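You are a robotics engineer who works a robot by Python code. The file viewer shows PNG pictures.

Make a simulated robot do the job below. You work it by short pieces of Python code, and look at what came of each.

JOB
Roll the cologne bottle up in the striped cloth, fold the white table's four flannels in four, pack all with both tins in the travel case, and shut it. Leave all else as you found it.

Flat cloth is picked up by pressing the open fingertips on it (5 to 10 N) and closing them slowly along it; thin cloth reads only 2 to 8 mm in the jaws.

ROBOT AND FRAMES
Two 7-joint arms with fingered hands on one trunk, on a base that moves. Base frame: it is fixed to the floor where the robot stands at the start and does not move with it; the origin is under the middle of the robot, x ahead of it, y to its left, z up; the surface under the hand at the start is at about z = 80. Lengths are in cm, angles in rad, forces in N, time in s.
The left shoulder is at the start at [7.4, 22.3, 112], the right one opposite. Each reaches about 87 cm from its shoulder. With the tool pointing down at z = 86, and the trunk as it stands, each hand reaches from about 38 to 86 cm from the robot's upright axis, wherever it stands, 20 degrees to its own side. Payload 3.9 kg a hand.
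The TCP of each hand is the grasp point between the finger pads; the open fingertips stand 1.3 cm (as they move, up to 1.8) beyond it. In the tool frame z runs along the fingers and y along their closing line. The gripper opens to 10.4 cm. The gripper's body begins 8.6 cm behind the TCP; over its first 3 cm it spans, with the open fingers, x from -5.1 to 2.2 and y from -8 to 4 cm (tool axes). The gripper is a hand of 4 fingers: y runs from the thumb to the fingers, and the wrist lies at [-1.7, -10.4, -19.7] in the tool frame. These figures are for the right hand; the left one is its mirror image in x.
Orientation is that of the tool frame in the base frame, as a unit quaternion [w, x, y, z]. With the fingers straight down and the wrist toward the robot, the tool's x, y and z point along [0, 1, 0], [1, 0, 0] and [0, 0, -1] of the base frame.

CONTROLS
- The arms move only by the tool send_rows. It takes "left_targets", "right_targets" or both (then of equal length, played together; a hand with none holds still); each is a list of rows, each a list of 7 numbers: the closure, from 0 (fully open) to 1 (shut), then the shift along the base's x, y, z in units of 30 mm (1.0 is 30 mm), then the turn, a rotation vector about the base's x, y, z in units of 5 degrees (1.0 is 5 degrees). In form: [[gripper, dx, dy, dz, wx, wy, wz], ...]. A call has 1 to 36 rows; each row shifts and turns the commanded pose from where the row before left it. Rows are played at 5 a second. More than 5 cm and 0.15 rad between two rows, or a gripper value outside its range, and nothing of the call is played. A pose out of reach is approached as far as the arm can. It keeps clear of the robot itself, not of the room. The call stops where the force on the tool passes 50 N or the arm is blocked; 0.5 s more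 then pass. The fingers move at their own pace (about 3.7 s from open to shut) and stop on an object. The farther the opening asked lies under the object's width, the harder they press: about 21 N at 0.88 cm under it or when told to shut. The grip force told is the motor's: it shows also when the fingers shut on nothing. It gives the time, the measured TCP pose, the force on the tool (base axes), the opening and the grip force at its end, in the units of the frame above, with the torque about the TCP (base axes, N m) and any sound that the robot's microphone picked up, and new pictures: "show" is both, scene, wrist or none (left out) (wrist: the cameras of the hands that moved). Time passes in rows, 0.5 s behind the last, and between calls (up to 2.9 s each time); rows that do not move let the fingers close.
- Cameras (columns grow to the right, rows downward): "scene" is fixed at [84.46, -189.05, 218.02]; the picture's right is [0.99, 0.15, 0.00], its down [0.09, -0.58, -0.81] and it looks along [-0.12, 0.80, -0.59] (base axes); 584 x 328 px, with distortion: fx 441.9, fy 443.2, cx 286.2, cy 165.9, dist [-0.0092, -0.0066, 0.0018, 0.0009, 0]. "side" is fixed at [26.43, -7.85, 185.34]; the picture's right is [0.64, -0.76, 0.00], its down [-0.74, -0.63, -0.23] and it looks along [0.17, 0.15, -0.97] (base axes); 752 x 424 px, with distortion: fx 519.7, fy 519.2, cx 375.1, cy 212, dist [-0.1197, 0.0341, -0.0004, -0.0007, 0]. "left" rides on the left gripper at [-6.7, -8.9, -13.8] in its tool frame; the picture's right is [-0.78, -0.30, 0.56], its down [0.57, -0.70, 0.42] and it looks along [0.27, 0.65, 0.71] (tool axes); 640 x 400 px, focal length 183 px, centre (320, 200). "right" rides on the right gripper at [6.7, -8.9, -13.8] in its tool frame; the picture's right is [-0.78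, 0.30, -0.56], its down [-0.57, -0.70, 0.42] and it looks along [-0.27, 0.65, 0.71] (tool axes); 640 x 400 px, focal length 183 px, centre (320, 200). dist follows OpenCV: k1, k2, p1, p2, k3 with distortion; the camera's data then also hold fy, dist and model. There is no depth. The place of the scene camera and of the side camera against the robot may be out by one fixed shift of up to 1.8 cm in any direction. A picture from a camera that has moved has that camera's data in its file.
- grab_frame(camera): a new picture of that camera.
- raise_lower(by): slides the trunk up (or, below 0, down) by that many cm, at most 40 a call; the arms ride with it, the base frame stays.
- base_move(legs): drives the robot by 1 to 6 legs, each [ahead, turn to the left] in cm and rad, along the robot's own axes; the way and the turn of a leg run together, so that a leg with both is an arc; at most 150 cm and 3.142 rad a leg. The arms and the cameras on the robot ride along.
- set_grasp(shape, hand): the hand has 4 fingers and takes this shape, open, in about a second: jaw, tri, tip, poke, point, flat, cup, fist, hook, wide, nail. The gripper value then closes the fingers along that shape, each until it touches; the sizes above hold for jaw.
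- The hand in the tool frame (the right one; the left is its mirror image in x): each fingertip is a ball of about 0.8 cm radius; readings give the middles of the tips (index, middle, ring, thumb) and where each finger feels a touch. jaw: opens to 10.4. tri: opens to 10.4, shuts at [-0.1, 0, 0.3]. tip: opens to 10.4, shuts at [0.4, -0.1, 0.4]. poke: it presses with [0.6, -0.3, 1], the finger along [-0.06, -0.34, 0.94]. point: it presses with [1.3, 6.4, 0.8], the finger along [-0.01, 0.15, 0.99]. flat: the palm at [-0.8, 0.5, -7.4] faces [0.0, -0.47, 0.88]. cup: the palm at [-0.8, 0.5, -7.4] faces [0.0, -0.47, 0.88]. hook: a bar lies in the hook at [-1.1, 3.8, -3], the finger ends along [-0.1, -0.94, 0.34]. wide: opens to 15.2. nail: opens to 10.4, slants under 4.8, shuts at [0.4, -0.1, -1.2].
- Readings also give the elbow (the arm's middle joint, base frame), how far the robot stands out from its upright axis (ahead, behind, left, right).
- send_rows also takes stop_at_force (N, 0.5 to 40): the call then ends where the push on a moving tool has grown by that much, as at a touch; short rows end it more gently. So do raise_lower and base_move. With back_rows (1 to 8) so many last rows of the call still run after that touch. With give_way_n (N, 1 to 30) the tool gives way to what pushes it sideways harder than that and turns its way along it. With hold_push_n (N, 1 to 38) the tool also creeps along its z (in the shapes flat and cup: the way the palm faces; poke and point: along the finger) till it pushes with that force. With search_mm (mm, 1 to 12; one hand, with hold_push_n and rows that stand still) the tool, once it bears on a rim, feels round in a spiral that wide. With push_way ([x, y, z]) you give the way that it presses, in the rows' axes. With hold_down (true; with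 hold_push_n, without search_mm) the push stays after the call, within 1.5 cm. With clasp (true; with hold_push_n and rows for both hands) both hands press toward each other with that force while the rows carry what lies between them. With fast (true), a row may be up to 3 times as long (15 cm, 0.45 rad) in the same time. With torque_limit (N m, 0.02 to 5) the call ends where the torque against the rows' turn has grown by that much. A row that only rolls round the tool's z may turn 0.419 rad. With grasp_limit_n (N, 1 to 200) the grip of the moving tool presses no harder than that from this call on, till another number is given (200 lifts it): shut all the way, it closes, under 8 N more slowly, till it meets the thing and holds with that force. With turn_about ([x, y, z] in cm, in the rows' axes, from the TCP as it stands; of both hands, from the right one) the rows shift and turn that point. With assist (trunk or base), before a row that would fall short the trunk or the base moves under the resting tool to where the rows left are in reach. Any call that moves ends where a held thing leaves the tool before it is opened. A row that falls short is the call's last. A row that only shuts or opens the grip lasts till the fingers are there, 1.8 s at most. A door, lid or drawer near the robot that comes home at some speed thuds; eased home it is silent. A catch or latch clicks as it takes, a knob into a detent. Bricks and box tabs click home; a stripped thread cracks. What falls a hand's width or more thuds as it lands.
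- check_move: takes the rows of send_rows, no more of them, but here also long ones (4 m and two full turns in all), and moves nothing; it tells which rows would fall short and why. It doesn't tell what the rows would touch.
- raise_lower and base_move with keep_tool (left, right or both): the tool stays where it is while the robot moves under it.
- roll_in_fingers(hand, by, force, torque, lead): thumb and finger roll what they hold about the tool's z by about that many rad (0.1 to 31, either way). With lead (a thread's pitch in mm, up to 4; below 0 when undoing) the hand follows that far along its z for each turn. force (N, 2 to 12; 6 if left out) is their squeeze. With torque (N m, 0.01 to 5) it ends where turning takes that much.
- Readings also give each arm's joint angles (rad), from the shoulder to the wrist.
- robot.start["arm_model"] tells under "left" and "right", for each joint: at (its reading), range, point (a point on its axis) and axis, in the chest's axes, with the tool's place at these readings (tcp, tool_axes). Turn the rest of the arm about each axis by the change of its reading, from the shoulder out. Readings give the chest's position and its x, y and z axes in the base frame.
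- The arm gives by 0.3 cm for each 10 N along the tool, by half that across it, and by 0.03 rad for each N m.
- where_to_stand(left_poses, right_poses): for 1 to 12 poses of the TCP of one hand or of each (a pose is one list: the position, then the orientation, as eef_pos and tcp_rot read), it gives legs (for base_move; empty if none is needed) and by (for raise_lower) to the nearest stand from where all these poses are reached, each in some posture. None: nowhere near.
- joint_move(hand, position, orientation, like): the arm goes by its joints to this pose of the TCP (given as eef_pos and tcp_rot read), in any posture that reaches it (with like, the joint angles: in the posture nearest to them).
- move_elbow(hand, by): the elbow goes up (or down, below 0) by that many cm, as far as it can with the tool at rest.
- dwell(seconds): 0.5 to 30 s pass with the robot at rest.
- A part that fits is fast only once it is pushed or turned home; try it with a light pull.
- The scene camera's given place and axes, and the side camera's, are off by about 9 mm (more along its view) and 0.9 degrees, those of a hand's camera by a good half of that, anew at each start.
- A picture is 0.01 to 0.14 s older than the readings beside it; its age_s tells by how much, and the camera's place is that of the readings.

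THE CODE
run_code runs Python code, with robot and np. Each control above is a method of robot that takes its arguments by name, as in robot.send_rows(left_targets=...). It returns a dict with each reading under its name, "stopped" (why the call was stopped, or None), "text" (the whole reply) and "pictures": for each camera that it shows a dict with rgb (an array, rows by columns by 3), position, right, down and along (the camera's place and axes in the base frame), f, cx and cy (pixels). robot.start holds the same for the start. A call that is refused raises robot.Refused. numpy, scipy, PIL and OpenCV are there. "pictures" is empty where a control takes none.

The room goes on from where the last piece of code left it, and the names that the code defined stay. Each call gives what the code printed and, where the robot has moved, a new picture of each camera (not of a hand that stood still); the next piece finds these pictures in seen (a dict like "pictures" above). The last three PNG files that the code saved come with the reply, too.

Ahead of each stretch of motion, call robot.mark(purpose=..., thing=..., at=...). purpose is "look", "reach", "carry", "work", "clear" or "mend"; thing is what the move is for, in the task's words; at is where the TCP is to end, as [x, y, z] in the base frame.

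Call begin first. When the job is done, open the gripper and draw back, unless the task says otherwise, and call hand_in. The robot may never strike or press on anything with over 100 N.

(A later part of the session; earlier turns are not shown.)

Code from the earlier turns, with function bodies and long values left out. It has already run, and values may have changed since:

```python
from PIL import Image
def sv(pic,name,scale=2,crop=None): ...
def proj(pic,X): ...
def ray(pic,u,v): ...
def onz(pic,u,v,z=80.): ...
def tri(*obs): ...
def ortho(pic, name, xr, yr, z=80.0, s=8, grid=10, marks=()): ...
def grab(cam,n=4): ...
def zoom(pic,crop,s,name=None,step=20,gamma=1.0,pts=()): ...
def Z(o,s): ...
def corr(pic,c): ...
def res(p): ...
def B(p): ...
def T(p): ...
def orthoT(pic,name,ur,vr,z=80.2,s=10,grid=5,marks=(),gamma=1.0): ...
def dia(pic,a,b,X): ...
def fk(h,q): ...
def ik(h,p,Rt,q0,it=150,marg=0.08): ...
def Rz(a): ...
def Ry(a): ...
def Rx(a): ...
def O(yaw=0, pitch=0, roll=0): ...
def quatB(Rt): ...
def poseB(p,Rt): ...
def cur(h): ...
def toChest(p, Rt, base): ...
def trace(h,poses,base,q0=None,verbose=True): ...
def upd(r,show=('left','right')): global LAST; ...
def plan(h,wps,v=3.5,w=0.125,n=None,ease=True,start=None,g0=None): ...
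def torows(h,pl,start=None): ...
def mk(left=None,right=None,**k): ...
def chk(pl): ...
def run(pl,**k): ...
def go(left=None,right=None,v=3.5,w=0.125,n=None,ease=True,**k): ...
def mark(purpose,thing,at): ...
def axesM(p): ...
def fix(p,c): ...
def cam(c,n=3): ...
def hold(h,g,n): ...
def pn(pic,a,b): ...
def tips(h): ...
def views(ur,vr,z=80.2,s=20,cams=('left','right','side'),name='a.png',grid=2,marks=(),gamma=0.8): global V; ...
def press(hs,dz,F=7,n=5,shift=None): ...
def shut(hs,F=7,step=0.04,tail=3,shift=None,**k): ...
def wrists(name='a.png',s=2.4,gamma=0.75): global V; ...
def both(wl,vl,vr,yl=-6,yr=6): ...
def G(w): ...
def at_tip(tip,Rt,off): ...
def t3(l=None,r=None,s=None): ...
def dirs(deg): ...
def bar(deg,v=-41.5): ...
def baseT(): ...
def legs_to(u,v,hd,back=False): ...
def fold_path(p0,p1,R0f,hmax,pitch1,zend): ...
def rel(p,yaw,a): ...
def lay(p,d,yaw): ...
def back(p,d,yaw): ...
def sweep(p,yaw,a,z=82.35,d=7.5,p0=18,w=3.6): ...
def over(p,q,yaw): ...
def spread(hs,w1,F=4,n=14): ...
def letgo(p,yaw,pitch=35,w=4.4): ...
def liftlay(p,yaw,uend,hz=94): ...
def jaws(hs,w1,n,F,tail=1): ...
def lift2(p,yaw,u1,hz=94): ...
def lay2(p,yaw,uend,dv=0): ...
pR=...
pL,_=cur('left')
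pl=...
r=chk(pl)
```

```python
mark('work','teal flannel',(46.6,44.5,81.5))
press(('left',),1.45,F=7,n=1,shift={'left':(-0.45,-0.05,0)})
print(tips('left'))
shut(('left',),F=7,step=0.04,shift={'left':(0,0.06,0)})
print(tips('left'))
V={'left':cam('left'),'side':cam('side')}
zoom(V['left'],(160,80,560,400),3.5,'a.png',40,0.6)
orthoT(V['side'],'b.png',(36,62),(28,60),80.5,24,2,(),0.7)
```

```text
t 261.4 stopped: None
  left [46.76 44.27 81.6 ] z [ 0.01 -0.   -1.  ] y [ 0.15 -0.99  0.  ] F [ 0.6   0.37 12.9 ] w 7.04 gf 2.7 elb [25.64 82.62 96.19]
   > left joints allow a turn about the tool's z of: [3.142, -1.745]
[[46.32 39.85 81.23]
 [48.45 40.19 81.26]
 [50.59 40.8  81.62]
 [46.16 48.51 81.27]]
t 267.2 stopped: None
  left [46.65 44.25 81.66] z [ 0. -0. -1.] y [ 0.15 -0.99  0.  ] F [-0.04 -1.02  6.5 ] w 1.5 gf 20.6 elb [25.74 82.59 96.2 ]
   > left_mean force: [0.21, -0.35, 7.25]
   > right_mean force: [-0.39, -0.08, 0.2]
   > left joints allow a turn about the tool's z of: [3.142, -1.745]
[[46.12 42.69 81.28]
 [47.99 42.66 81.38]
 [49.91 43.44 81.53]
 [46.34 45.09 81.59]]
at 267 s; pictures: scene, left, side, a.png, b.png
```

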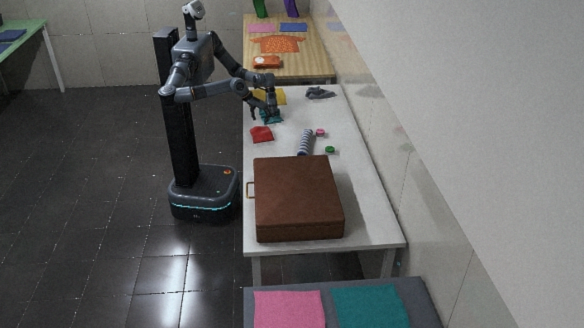

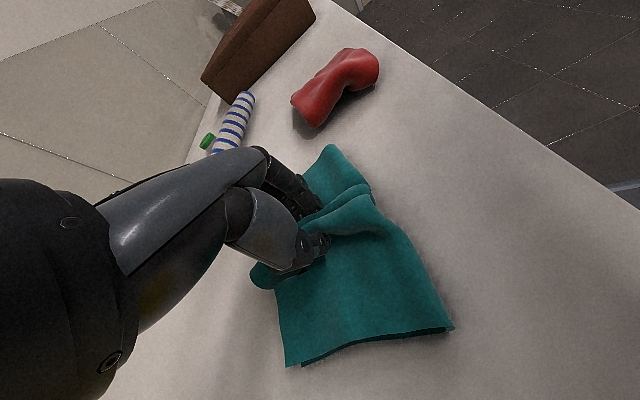

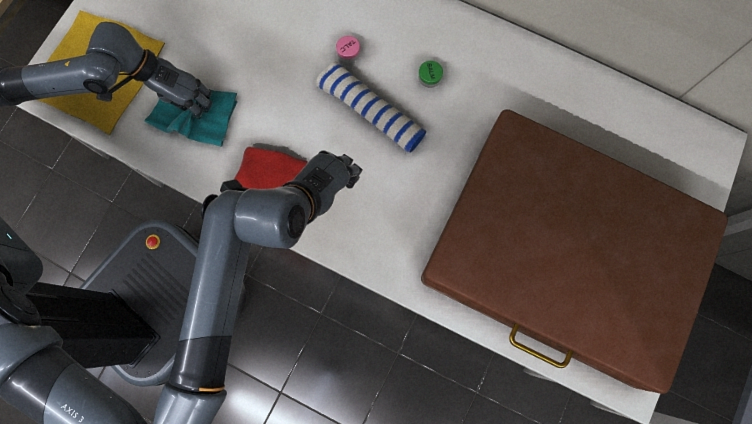

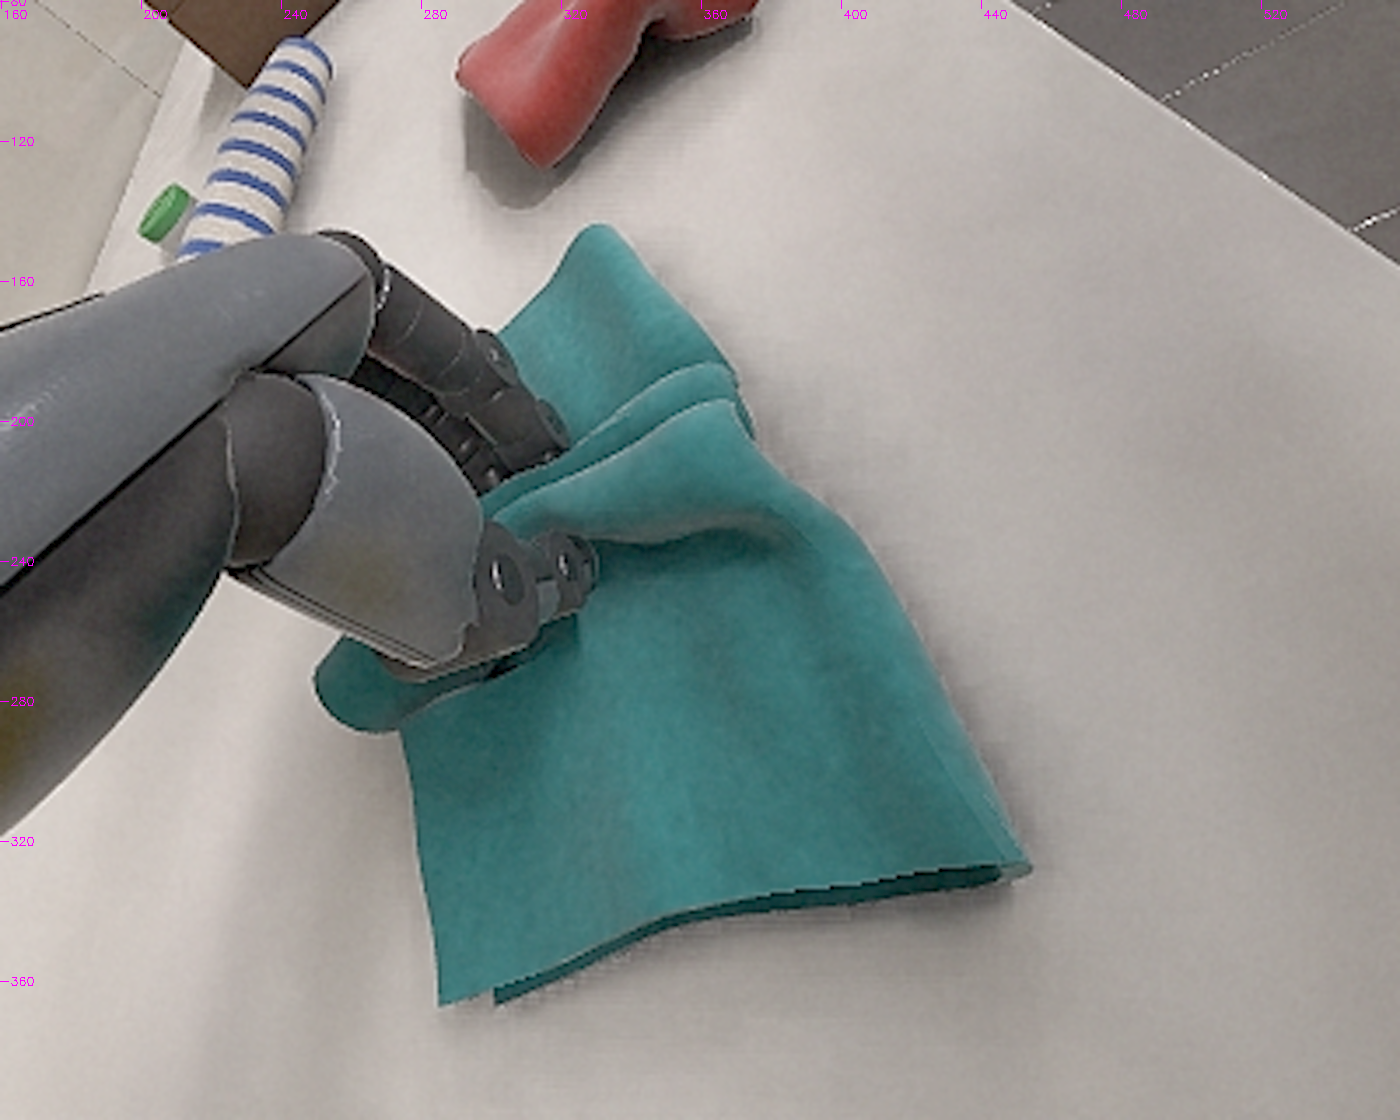

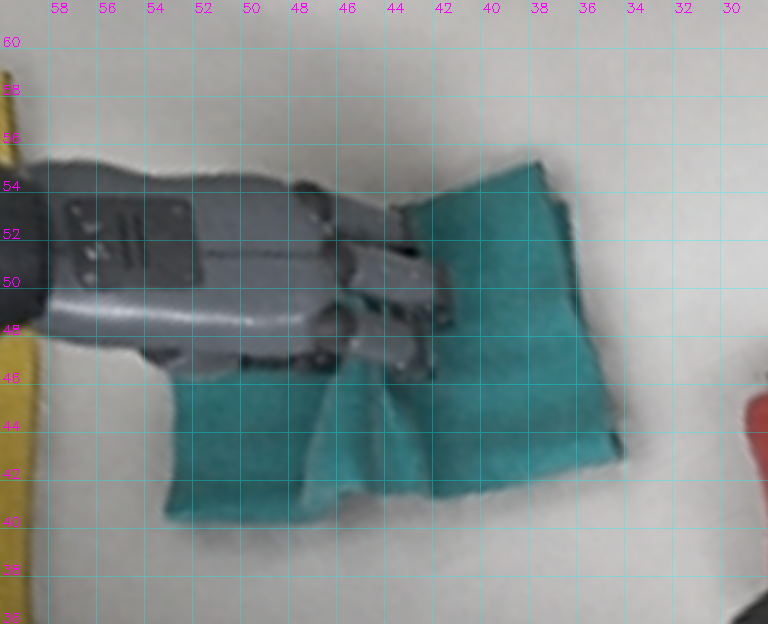

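```python
p,_=cur('left')
pl=mk(left=[(p+[0.1,0,5],O(-82),1),((49,41.5,92.5),O(-85,6),1),((54,33,94),O(-89,18),1),((55.5,29.5,92.5),O(-90,27),1),((55.5,30.5,89.3),O(-90,32),1),((55.5,34,86),O(-90,35),1),((55.5,38.5,83.5),O(-90,35),1),((55.5,41.5,82.7),O(-90,35),1)],v=2.4)
r=chk(pl)
if 'every row' in r['text']:
    mark('work','teal flannel',pl['left'][-1][0])
    run(pl)
    wrists('a.png')
    S=cam('side',5)
    orthoT(S,'b.png',(42,68),(24,56),80.6,26,2,(),0.7)
```

```text
21 rows: every row is in reach
left fingertips at the last pose, as now bent (base frame): [[43.9, 51.8, 82.8], [45.7, 52.1, 83.0], [47.6, 53.0, 83.0], [44.0, 54.0, 81.7]]
t 271.8 stopped: None
  left [55.42 41.61 82.43] z [-0.   -0.57 -0.82] y [-0.   -0.82  0.57] F [ 0.51 -0.43  2.4 ] w 1.22 gf 20.8 elb [26.74 79.07 96.01]
   > left joints allow a turn about the tool's z of: [2.269, -1.396]
at 272 s; pictures: scene, left, side, a.png, b.png
```

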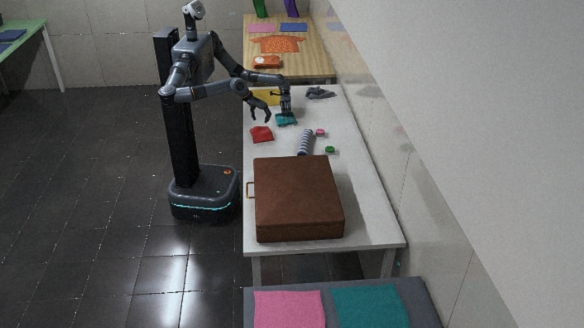

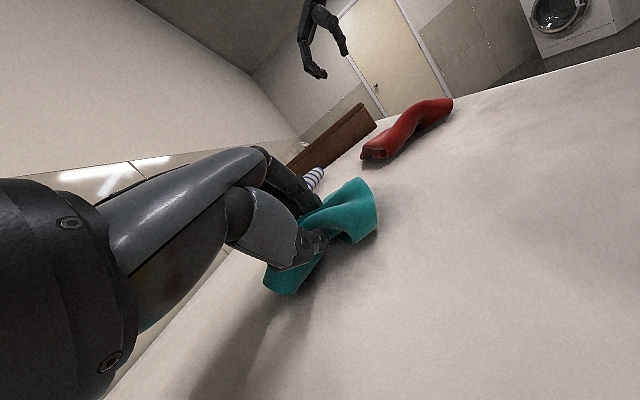

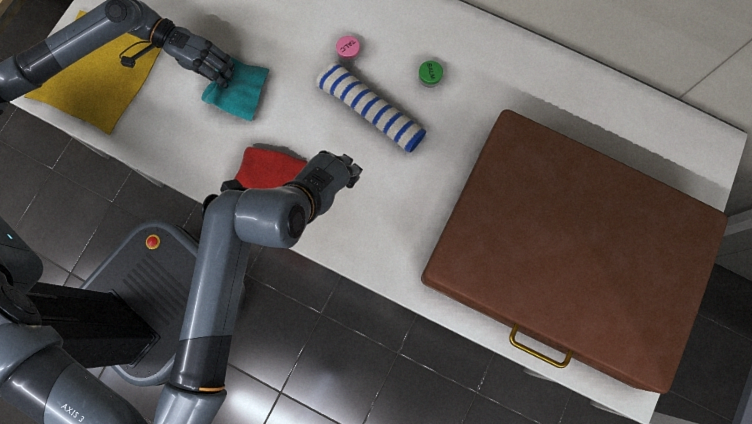

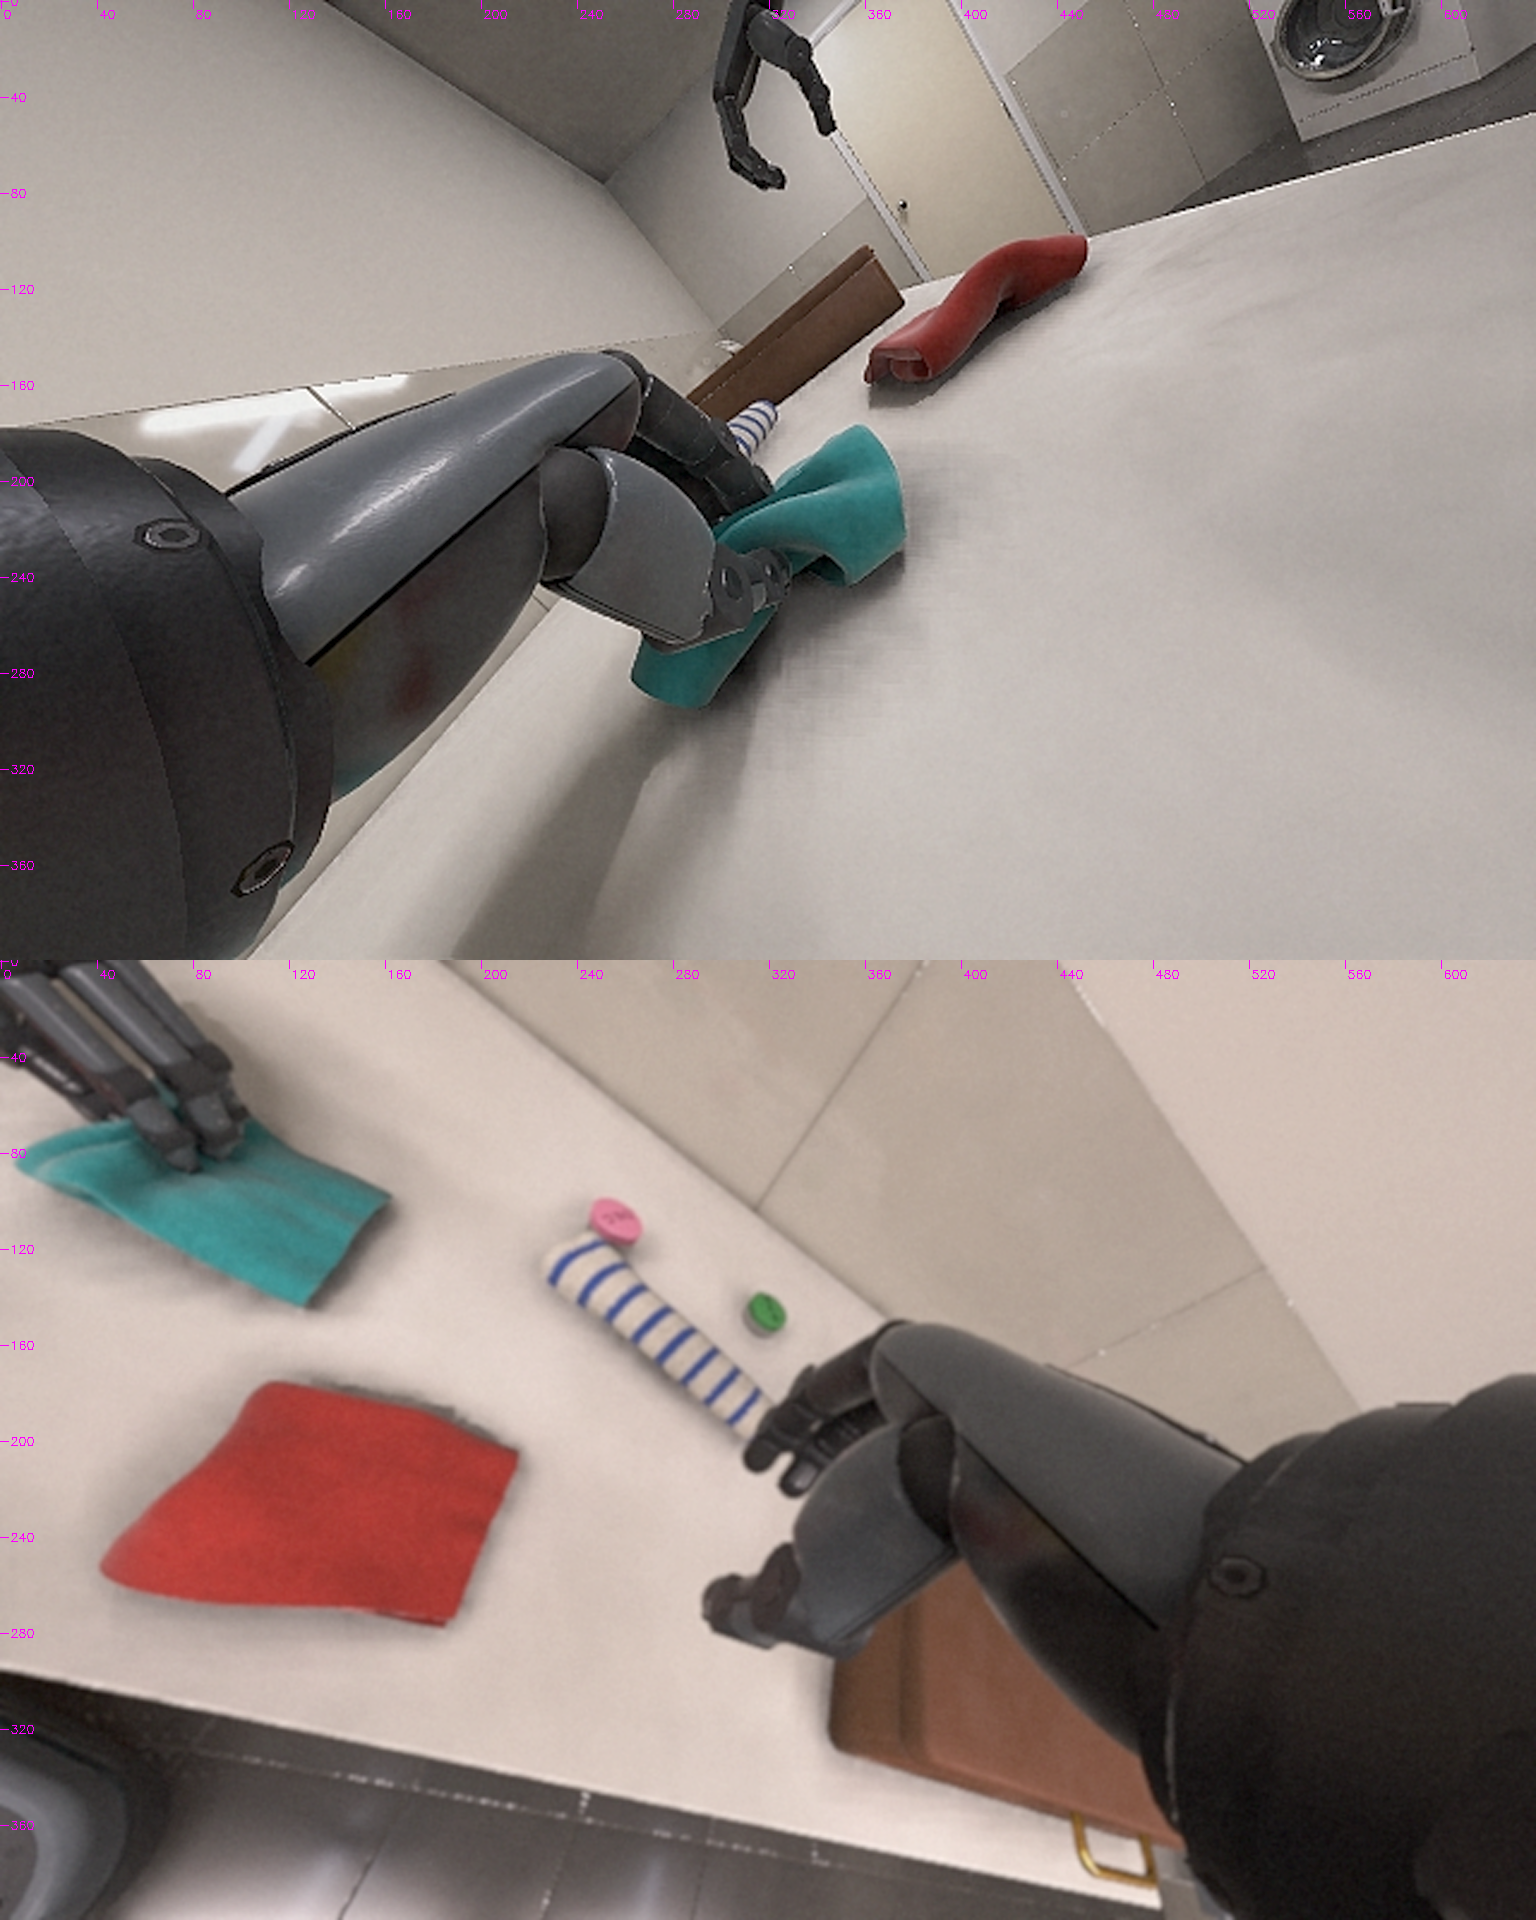

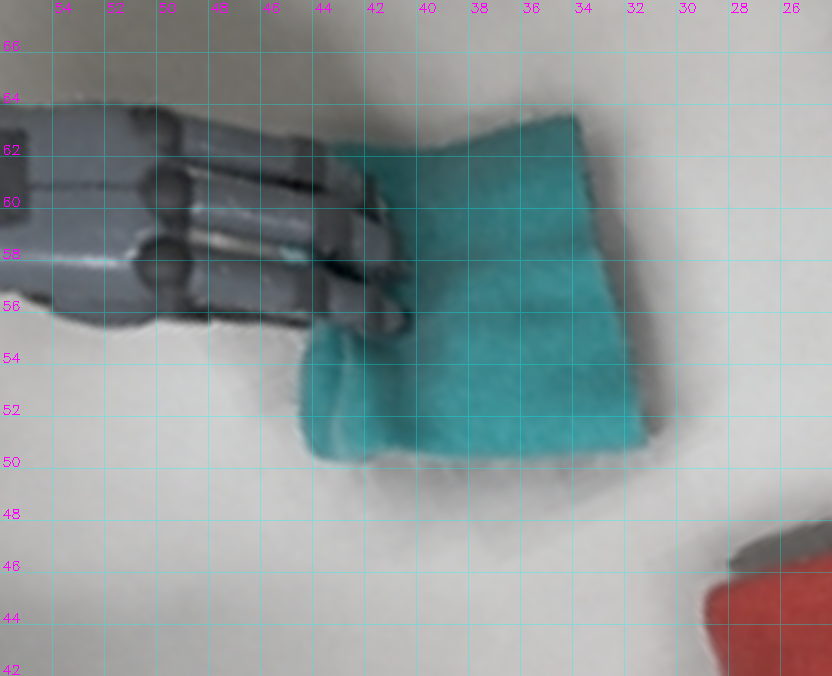

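```python
p,_=cur('left')
pl=mk(left=letgo(p,-90),v=1.6,ease=False)
mark('clear','teal flannel',pl['left'][-1][0])
run(pl)
WL=[((54,55,91),O(-65,18),G(5.2)),((48,74,89),O(-20,4),G(6.2)),((45.6,80.8,85),O(-6),G(6.5)),((45.6,80.8,83.2),O(-5),G(6.5))]
WR=[((42,22,98),O(0,0),G(5)),((45,46,93),O(8),G(6)),((46.4,61,87),O(10),G(6.5)),((46.4,62.8,83.2),O(10),G(6.5))]
pl=mk(left=WL,right=WR,v=4.2)
print([round(float(np.linalg.norm(a_[0]-b_[0])),1) for a_,b_ in zip(pl['left'],pl['right'])])
r=chk(pl)
def liftlay2(p,yaw,uend):
    p=np.array(p,float);f=lambda u,z:np.array([u,p[1],z])
    return [(f(p[0]+0.3,87),O(yaw,1),1),(f(p[0]+4,93),O(yaw,8),1),(f(uend+11,93.5),O(yaw,22),1),(f(uend+11.5,89.5),O(yaw,30),1),(f(uend+7.5,86),O(yaw,34),1),(f(uend+3,83.4),O(yaw,35),1),(f(uend,82.6),O(yaw,35),1)]
p2={h:plan(h,liftlay2(w[-1][0],y,50),start=w[-1][:2],g0=1,n=12) for h,w,y in(('left',WL,-5),('right',WR,10))}
m=min(len(x) for x in p2.values())
r2=chk({h:pl[h]+p2[h][:m] for h in pl})
S=cam('side',5)
orthoT(S,'b.png',(28,68),(10,88),80.6,16,2,(),0.7)
```

```text
t 274.2 stopped: None
  left [55.5  45.2  86.35] z [ 0.   -0.45 -0.89] y [-0.   -0.89  0.45] F [-0.05  0.22  0.2 ] w 4.19 gf 0.0 elb [27.47 82.49 97.3 ]
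   > left joints allow a turn about the tool's z of: [2.443, -1.745]
[44.5, 42.6, 40.3, 38.1, 36.1, 34.2, 32.3, 30.4, 28.5, 26.7, 24.9, 23.3, 21.5, 19.7, 19.1, 19.3, 18.6, 18.0]
18 rows: every row is in reach
left fingertips at the last pose, as now bent (base frame): [[28.6, 88.6, 82.8], [28.4, 90.6, 82.8], [28.1, 92.7, 83.1], [22.7, 88.8, 82.9]]
right fingertips at the last pose, as now bent (base frame): [[32.9, 73.9, 82.8], [33.8, 72.1, 82.8], [34.7, 70.1, 83.2], [27.7, 70.6, 82.9]]
30 rows: every row is in reach
left fingertips at the last pose, as now bent (base frame): [[32.6, 89.6, 83.9], [32.4, 91.6, 84.0], [32.0, 93.7, 84.2], [27.7, 89.9, 80.6]]
right fingertips at the last pose, as now bent (base frame): [[36.1, 74.7, 84.0], [37.0, 72.8, 84.0], [37.7, 70.8, 84.3], [31.9, 71.7, 80.6]]
at 274 s; pictures: scene, left, side, b.png
```

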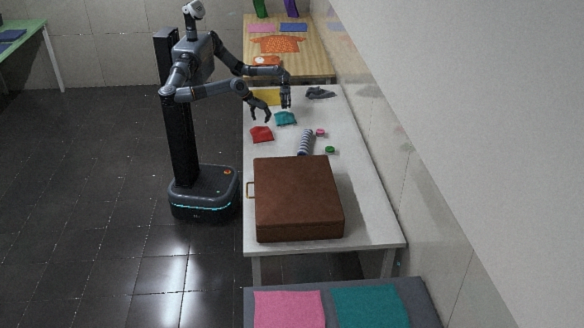

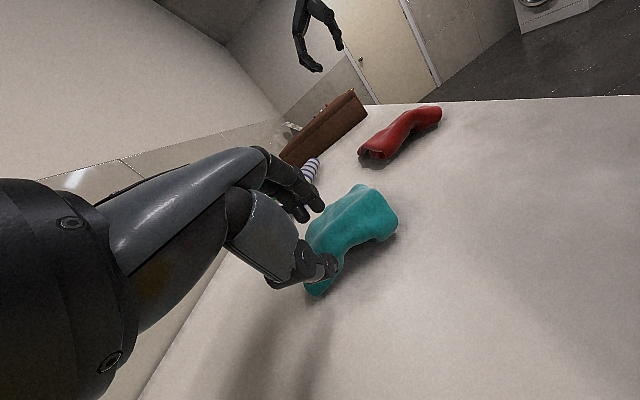

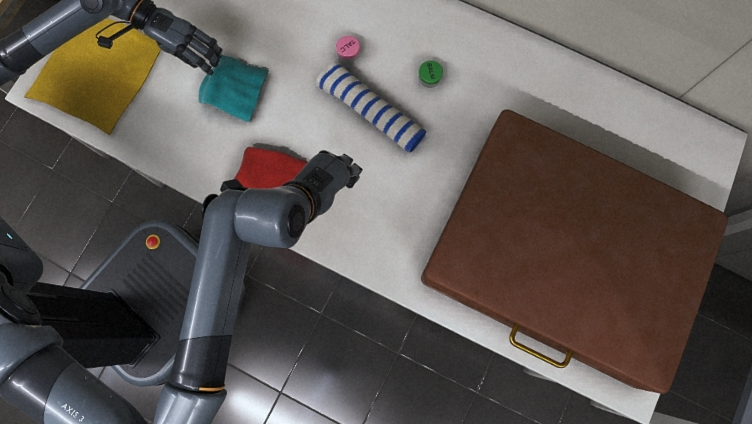

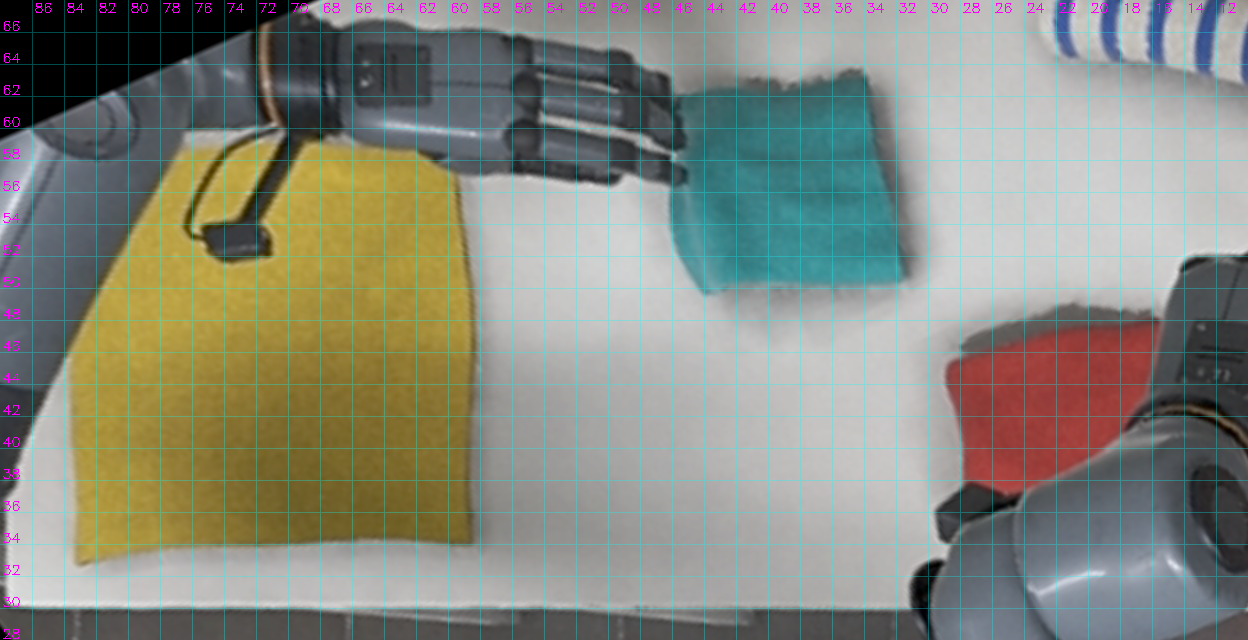

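```python
WL=[((54,55,91),O(-65,18),G(5.2)),((48,74,89),O(-20,4),G(6.2)),((45.8,80.5,85),O(-6),G(6.5)),((45.8,80.5,83.0),O(-5),G(6.5))]
WR=[((42,22,98),O(0,0),G(5)),((45,46,93),O(8),G(6)),((46.6,60.5,87),O(10),G(6.5)),((46.6,62.4,83.0),O(10),G(6.5))]
pl=mk(left=WL,right=WR,v=4.2)
mark('reach','yellow flannel',pl['left'][-1][0])
run(pl)
views((28,64),(54,90),z=80.4,s=18,cams=('left','right'),name='a.png',marks=[tuple(t[:2]) for h in('left','right') for t in tips(h)])
GREY1=dict(V)
wrists('b.png')
```

```text
t 278.3 stopped: None
  left [45.74 80.47 82.94] z [-0.01 -0.01 -1.  ] y [ 1.   -0.09 -0.  ] F [0.14 0.58 0.3 ] w 6.37 gf 0.0 elb [ 2.22 91.69 97.  ]
  right [46.53 62.45 82.97] z [-0.  0. -1.] y [ 0.99  0.17 -0.  ] F [-0.19  0.05  0.4 ] w 6.37 gf 0.0 elb [ 21.59  27.55 100.5 ]
   > left joints allow a turn about the tool's z of: [4.014, -0.524]
   > right joints allow a turn about the tool's z of: [0.873, -2.443]
at 278 s; pictures: scene, right, left, side, a.png, b.png
```

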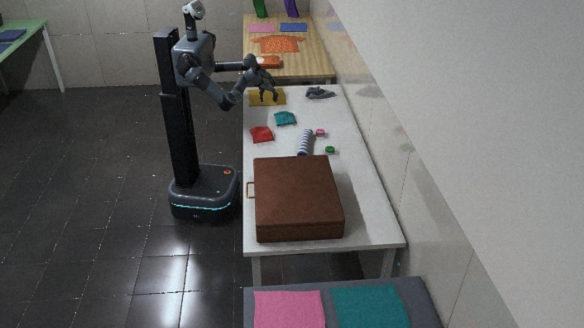

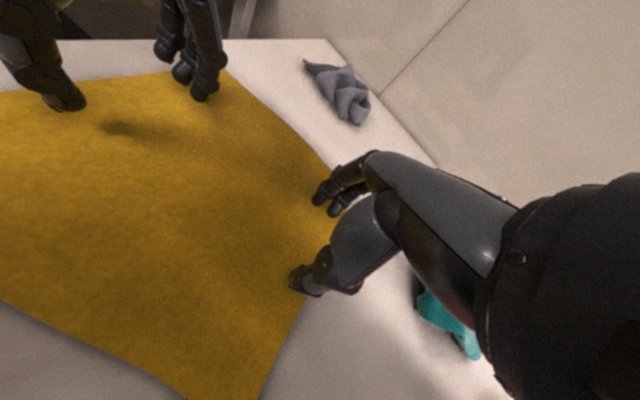

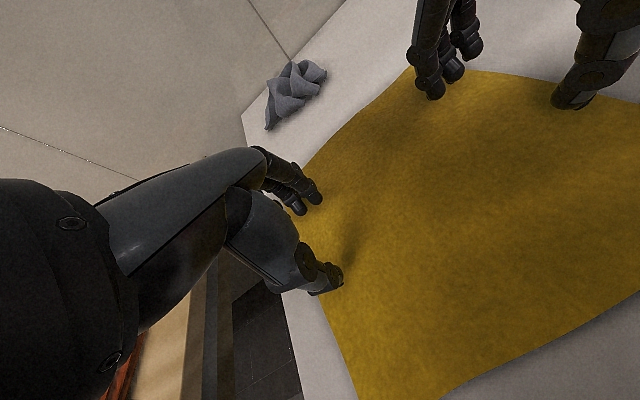

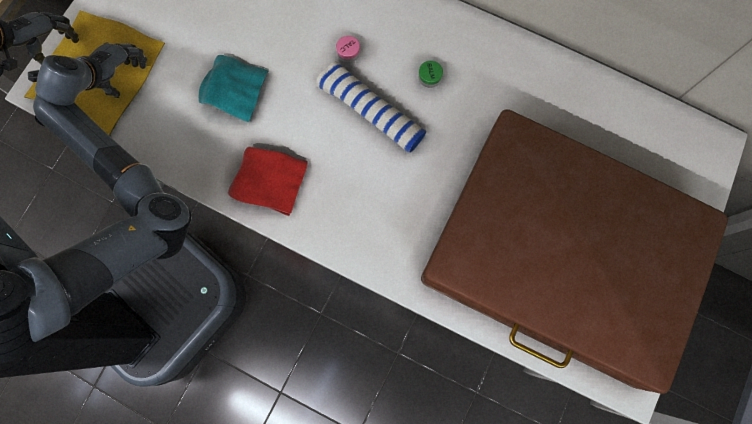

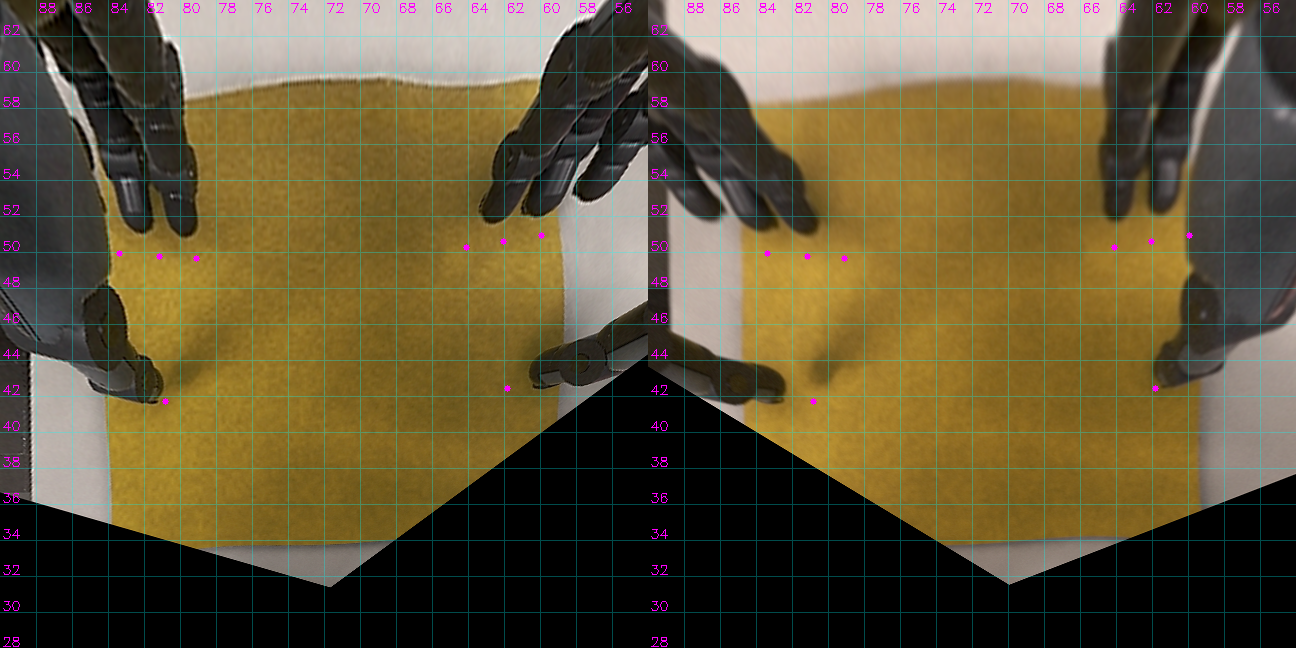

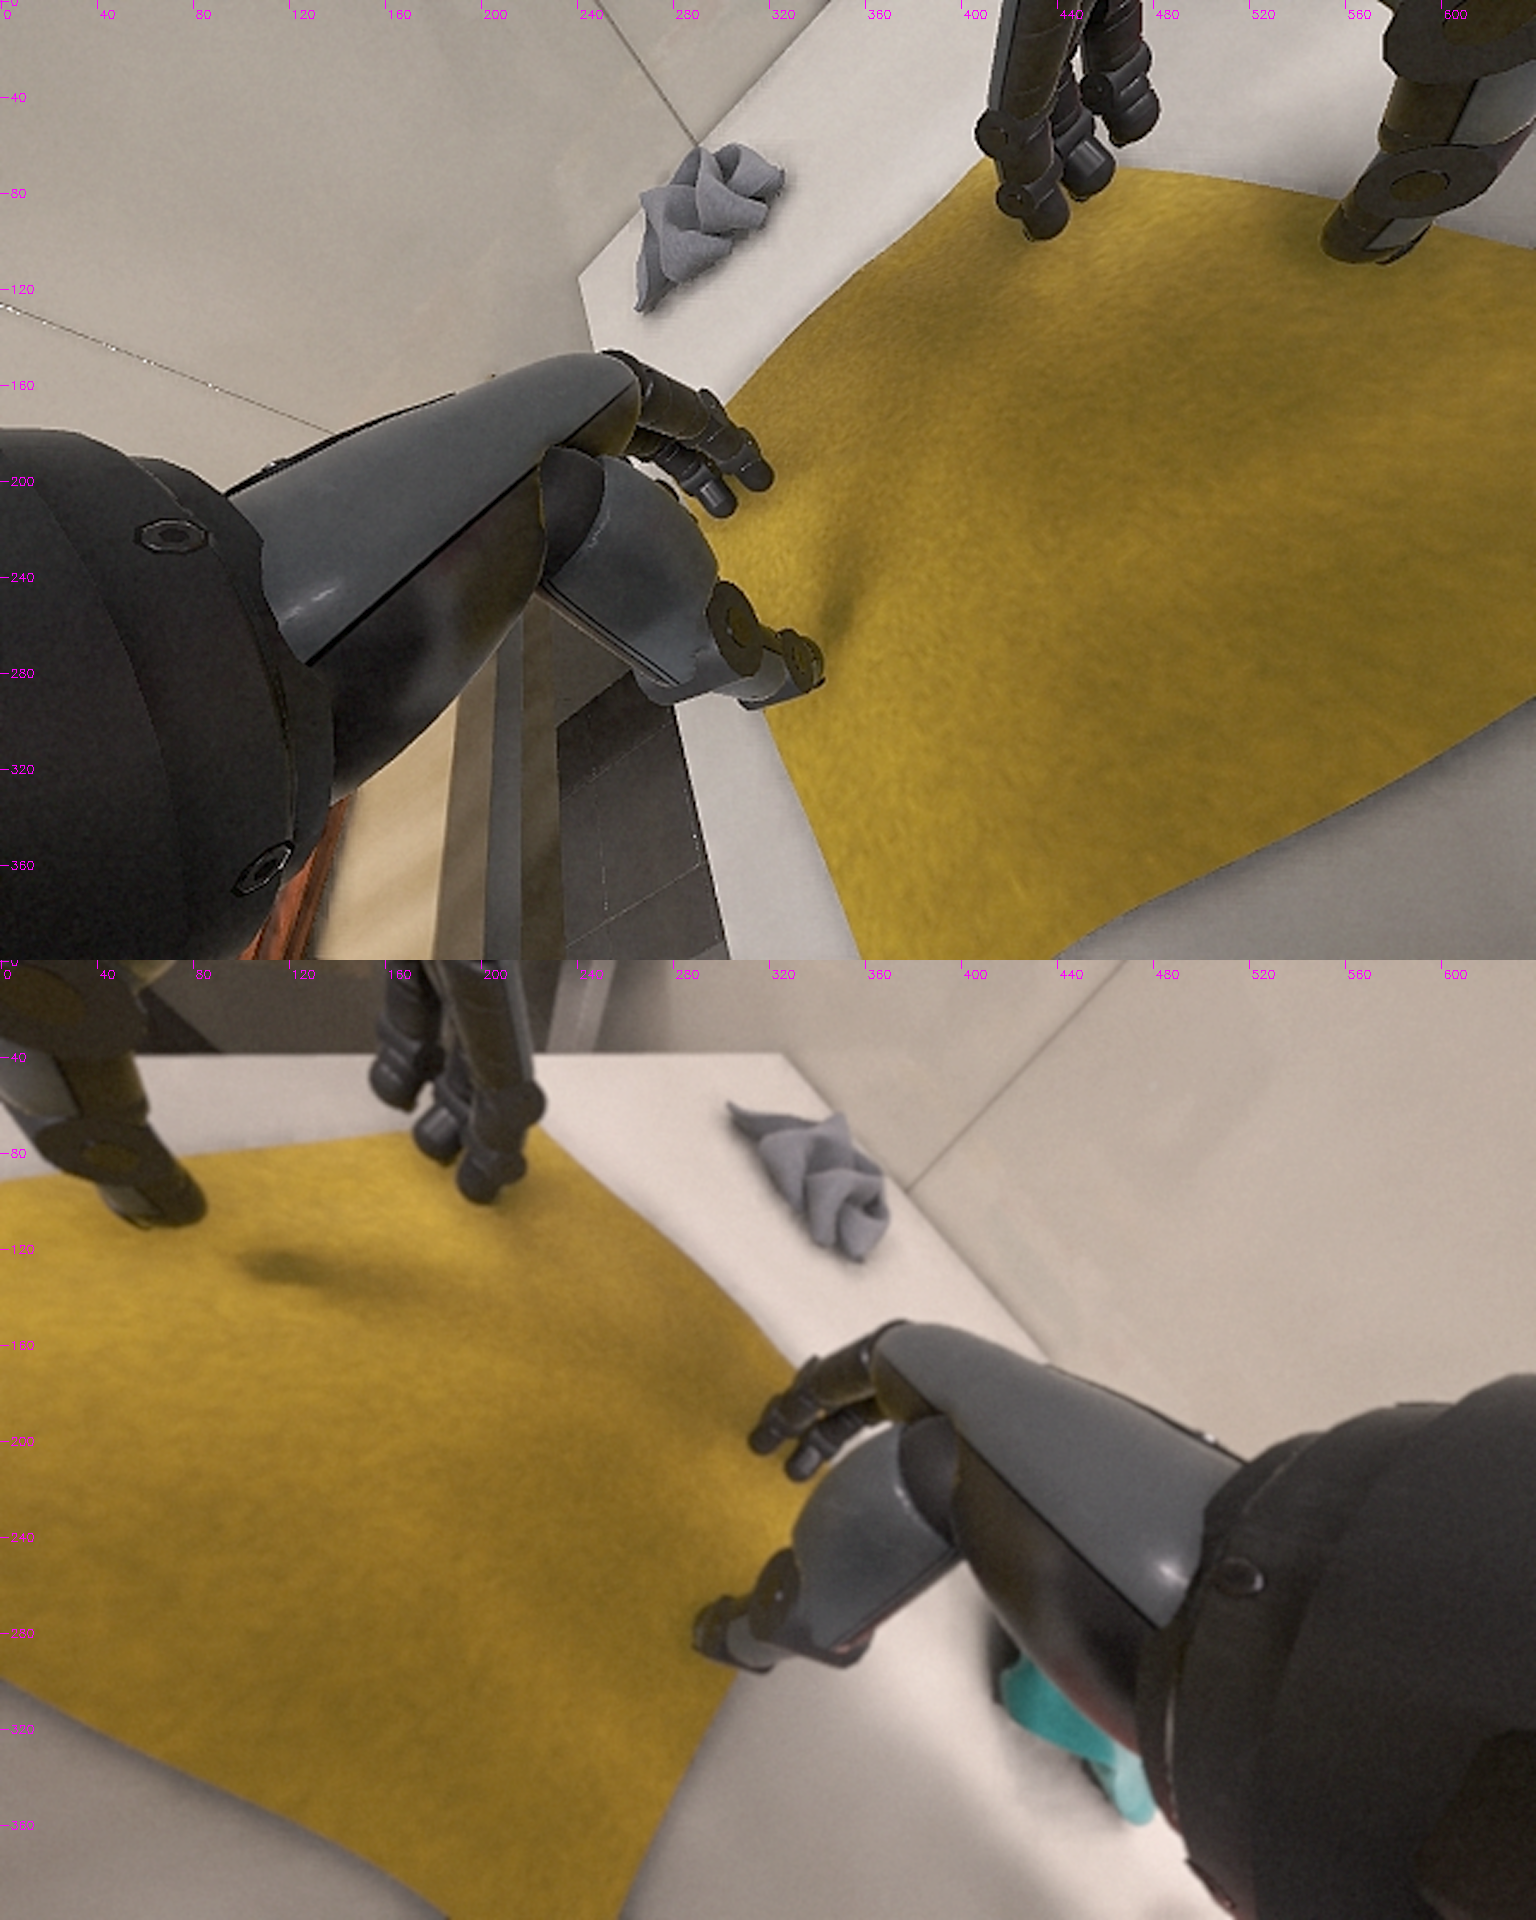

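```python
GREY1={c:cam(c,6) for c in('left','right')}
mark('work','yellow flannel',(46,80.5,81.5))
press(('left','right'),1.4,F=7,n=1,shift={'left':(0.25,0,0),'right':(0.15,0.1,0)})
shut(('left','right'),F=7,step=0.04,shift={'left':(0,-0.06,0),'right':(0,0.06,0)})
views((28,64),(54,90),z=80.4,s=18,cams=('left','right'),name='a.png',marks=[tuple(t[:2]) for h in('left','right') for t in tips(h)])
Image.fromarray(np.hstack([zoom(V['left'],(280,0,600,280),3,None,20,0.6),zoom(V['right'],(60,10,380,290),3,None,20,0.6)])).save('b.png')
```

```text
t 279.4 stopped: None
  left [46.02 80.46 81.37] z [ 0.01 -0.   -1.  ] y [ 1.   -0.09  0.01] F [-0.56  1.98 12.  ] w 6.34 gf 0.0 elb [ 2.2  91.27 96.8 ]
  right [46.71 62.53 81.39] z [ 0.01  0.01 -1.  ] y [0.99 0.17 0.01] F [ 0.63 -1.69 10.4 ] w 6.34 gf 0.1 elb [ 21.25  27.85 100.08]
   > left joints allow a turn about the tool's z of: [4.014, -0.524]
   > right joints allow a turn about the tool's z of: [0.698, -2.269]
t 285.5 stopped: None
  left [46.14 80.24 81.36] z [ 0.01 -0.01 -1.  ] y [ 1.   -0.09  0.01] F [ 1.65 -2.14  7.3 ] w 1.18 gf 20.8 elb [ 2.08 91.11 96.69]
  right [46.78 62.67 81.43] z [ 0.01  0.01 -1.  ] y [0.99 0.17 0.01] F [0.18 1.19 7.5 ] w 1.09 gf 20.8 elb [ 21.25  27.93 100.  ]
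   > left_mean force: [1.13, -0.87, 6.96]
   > right_mean force: [0.06, 1.03, 7.02]
   > left joints allow a turn about the tool's z of: [4.014, -0.524]
   > right joints allow a turn about the tool's z of: [0.698, -2.269]
at 286 s; pictures: scene, right, left, side, a.png, b.png
```

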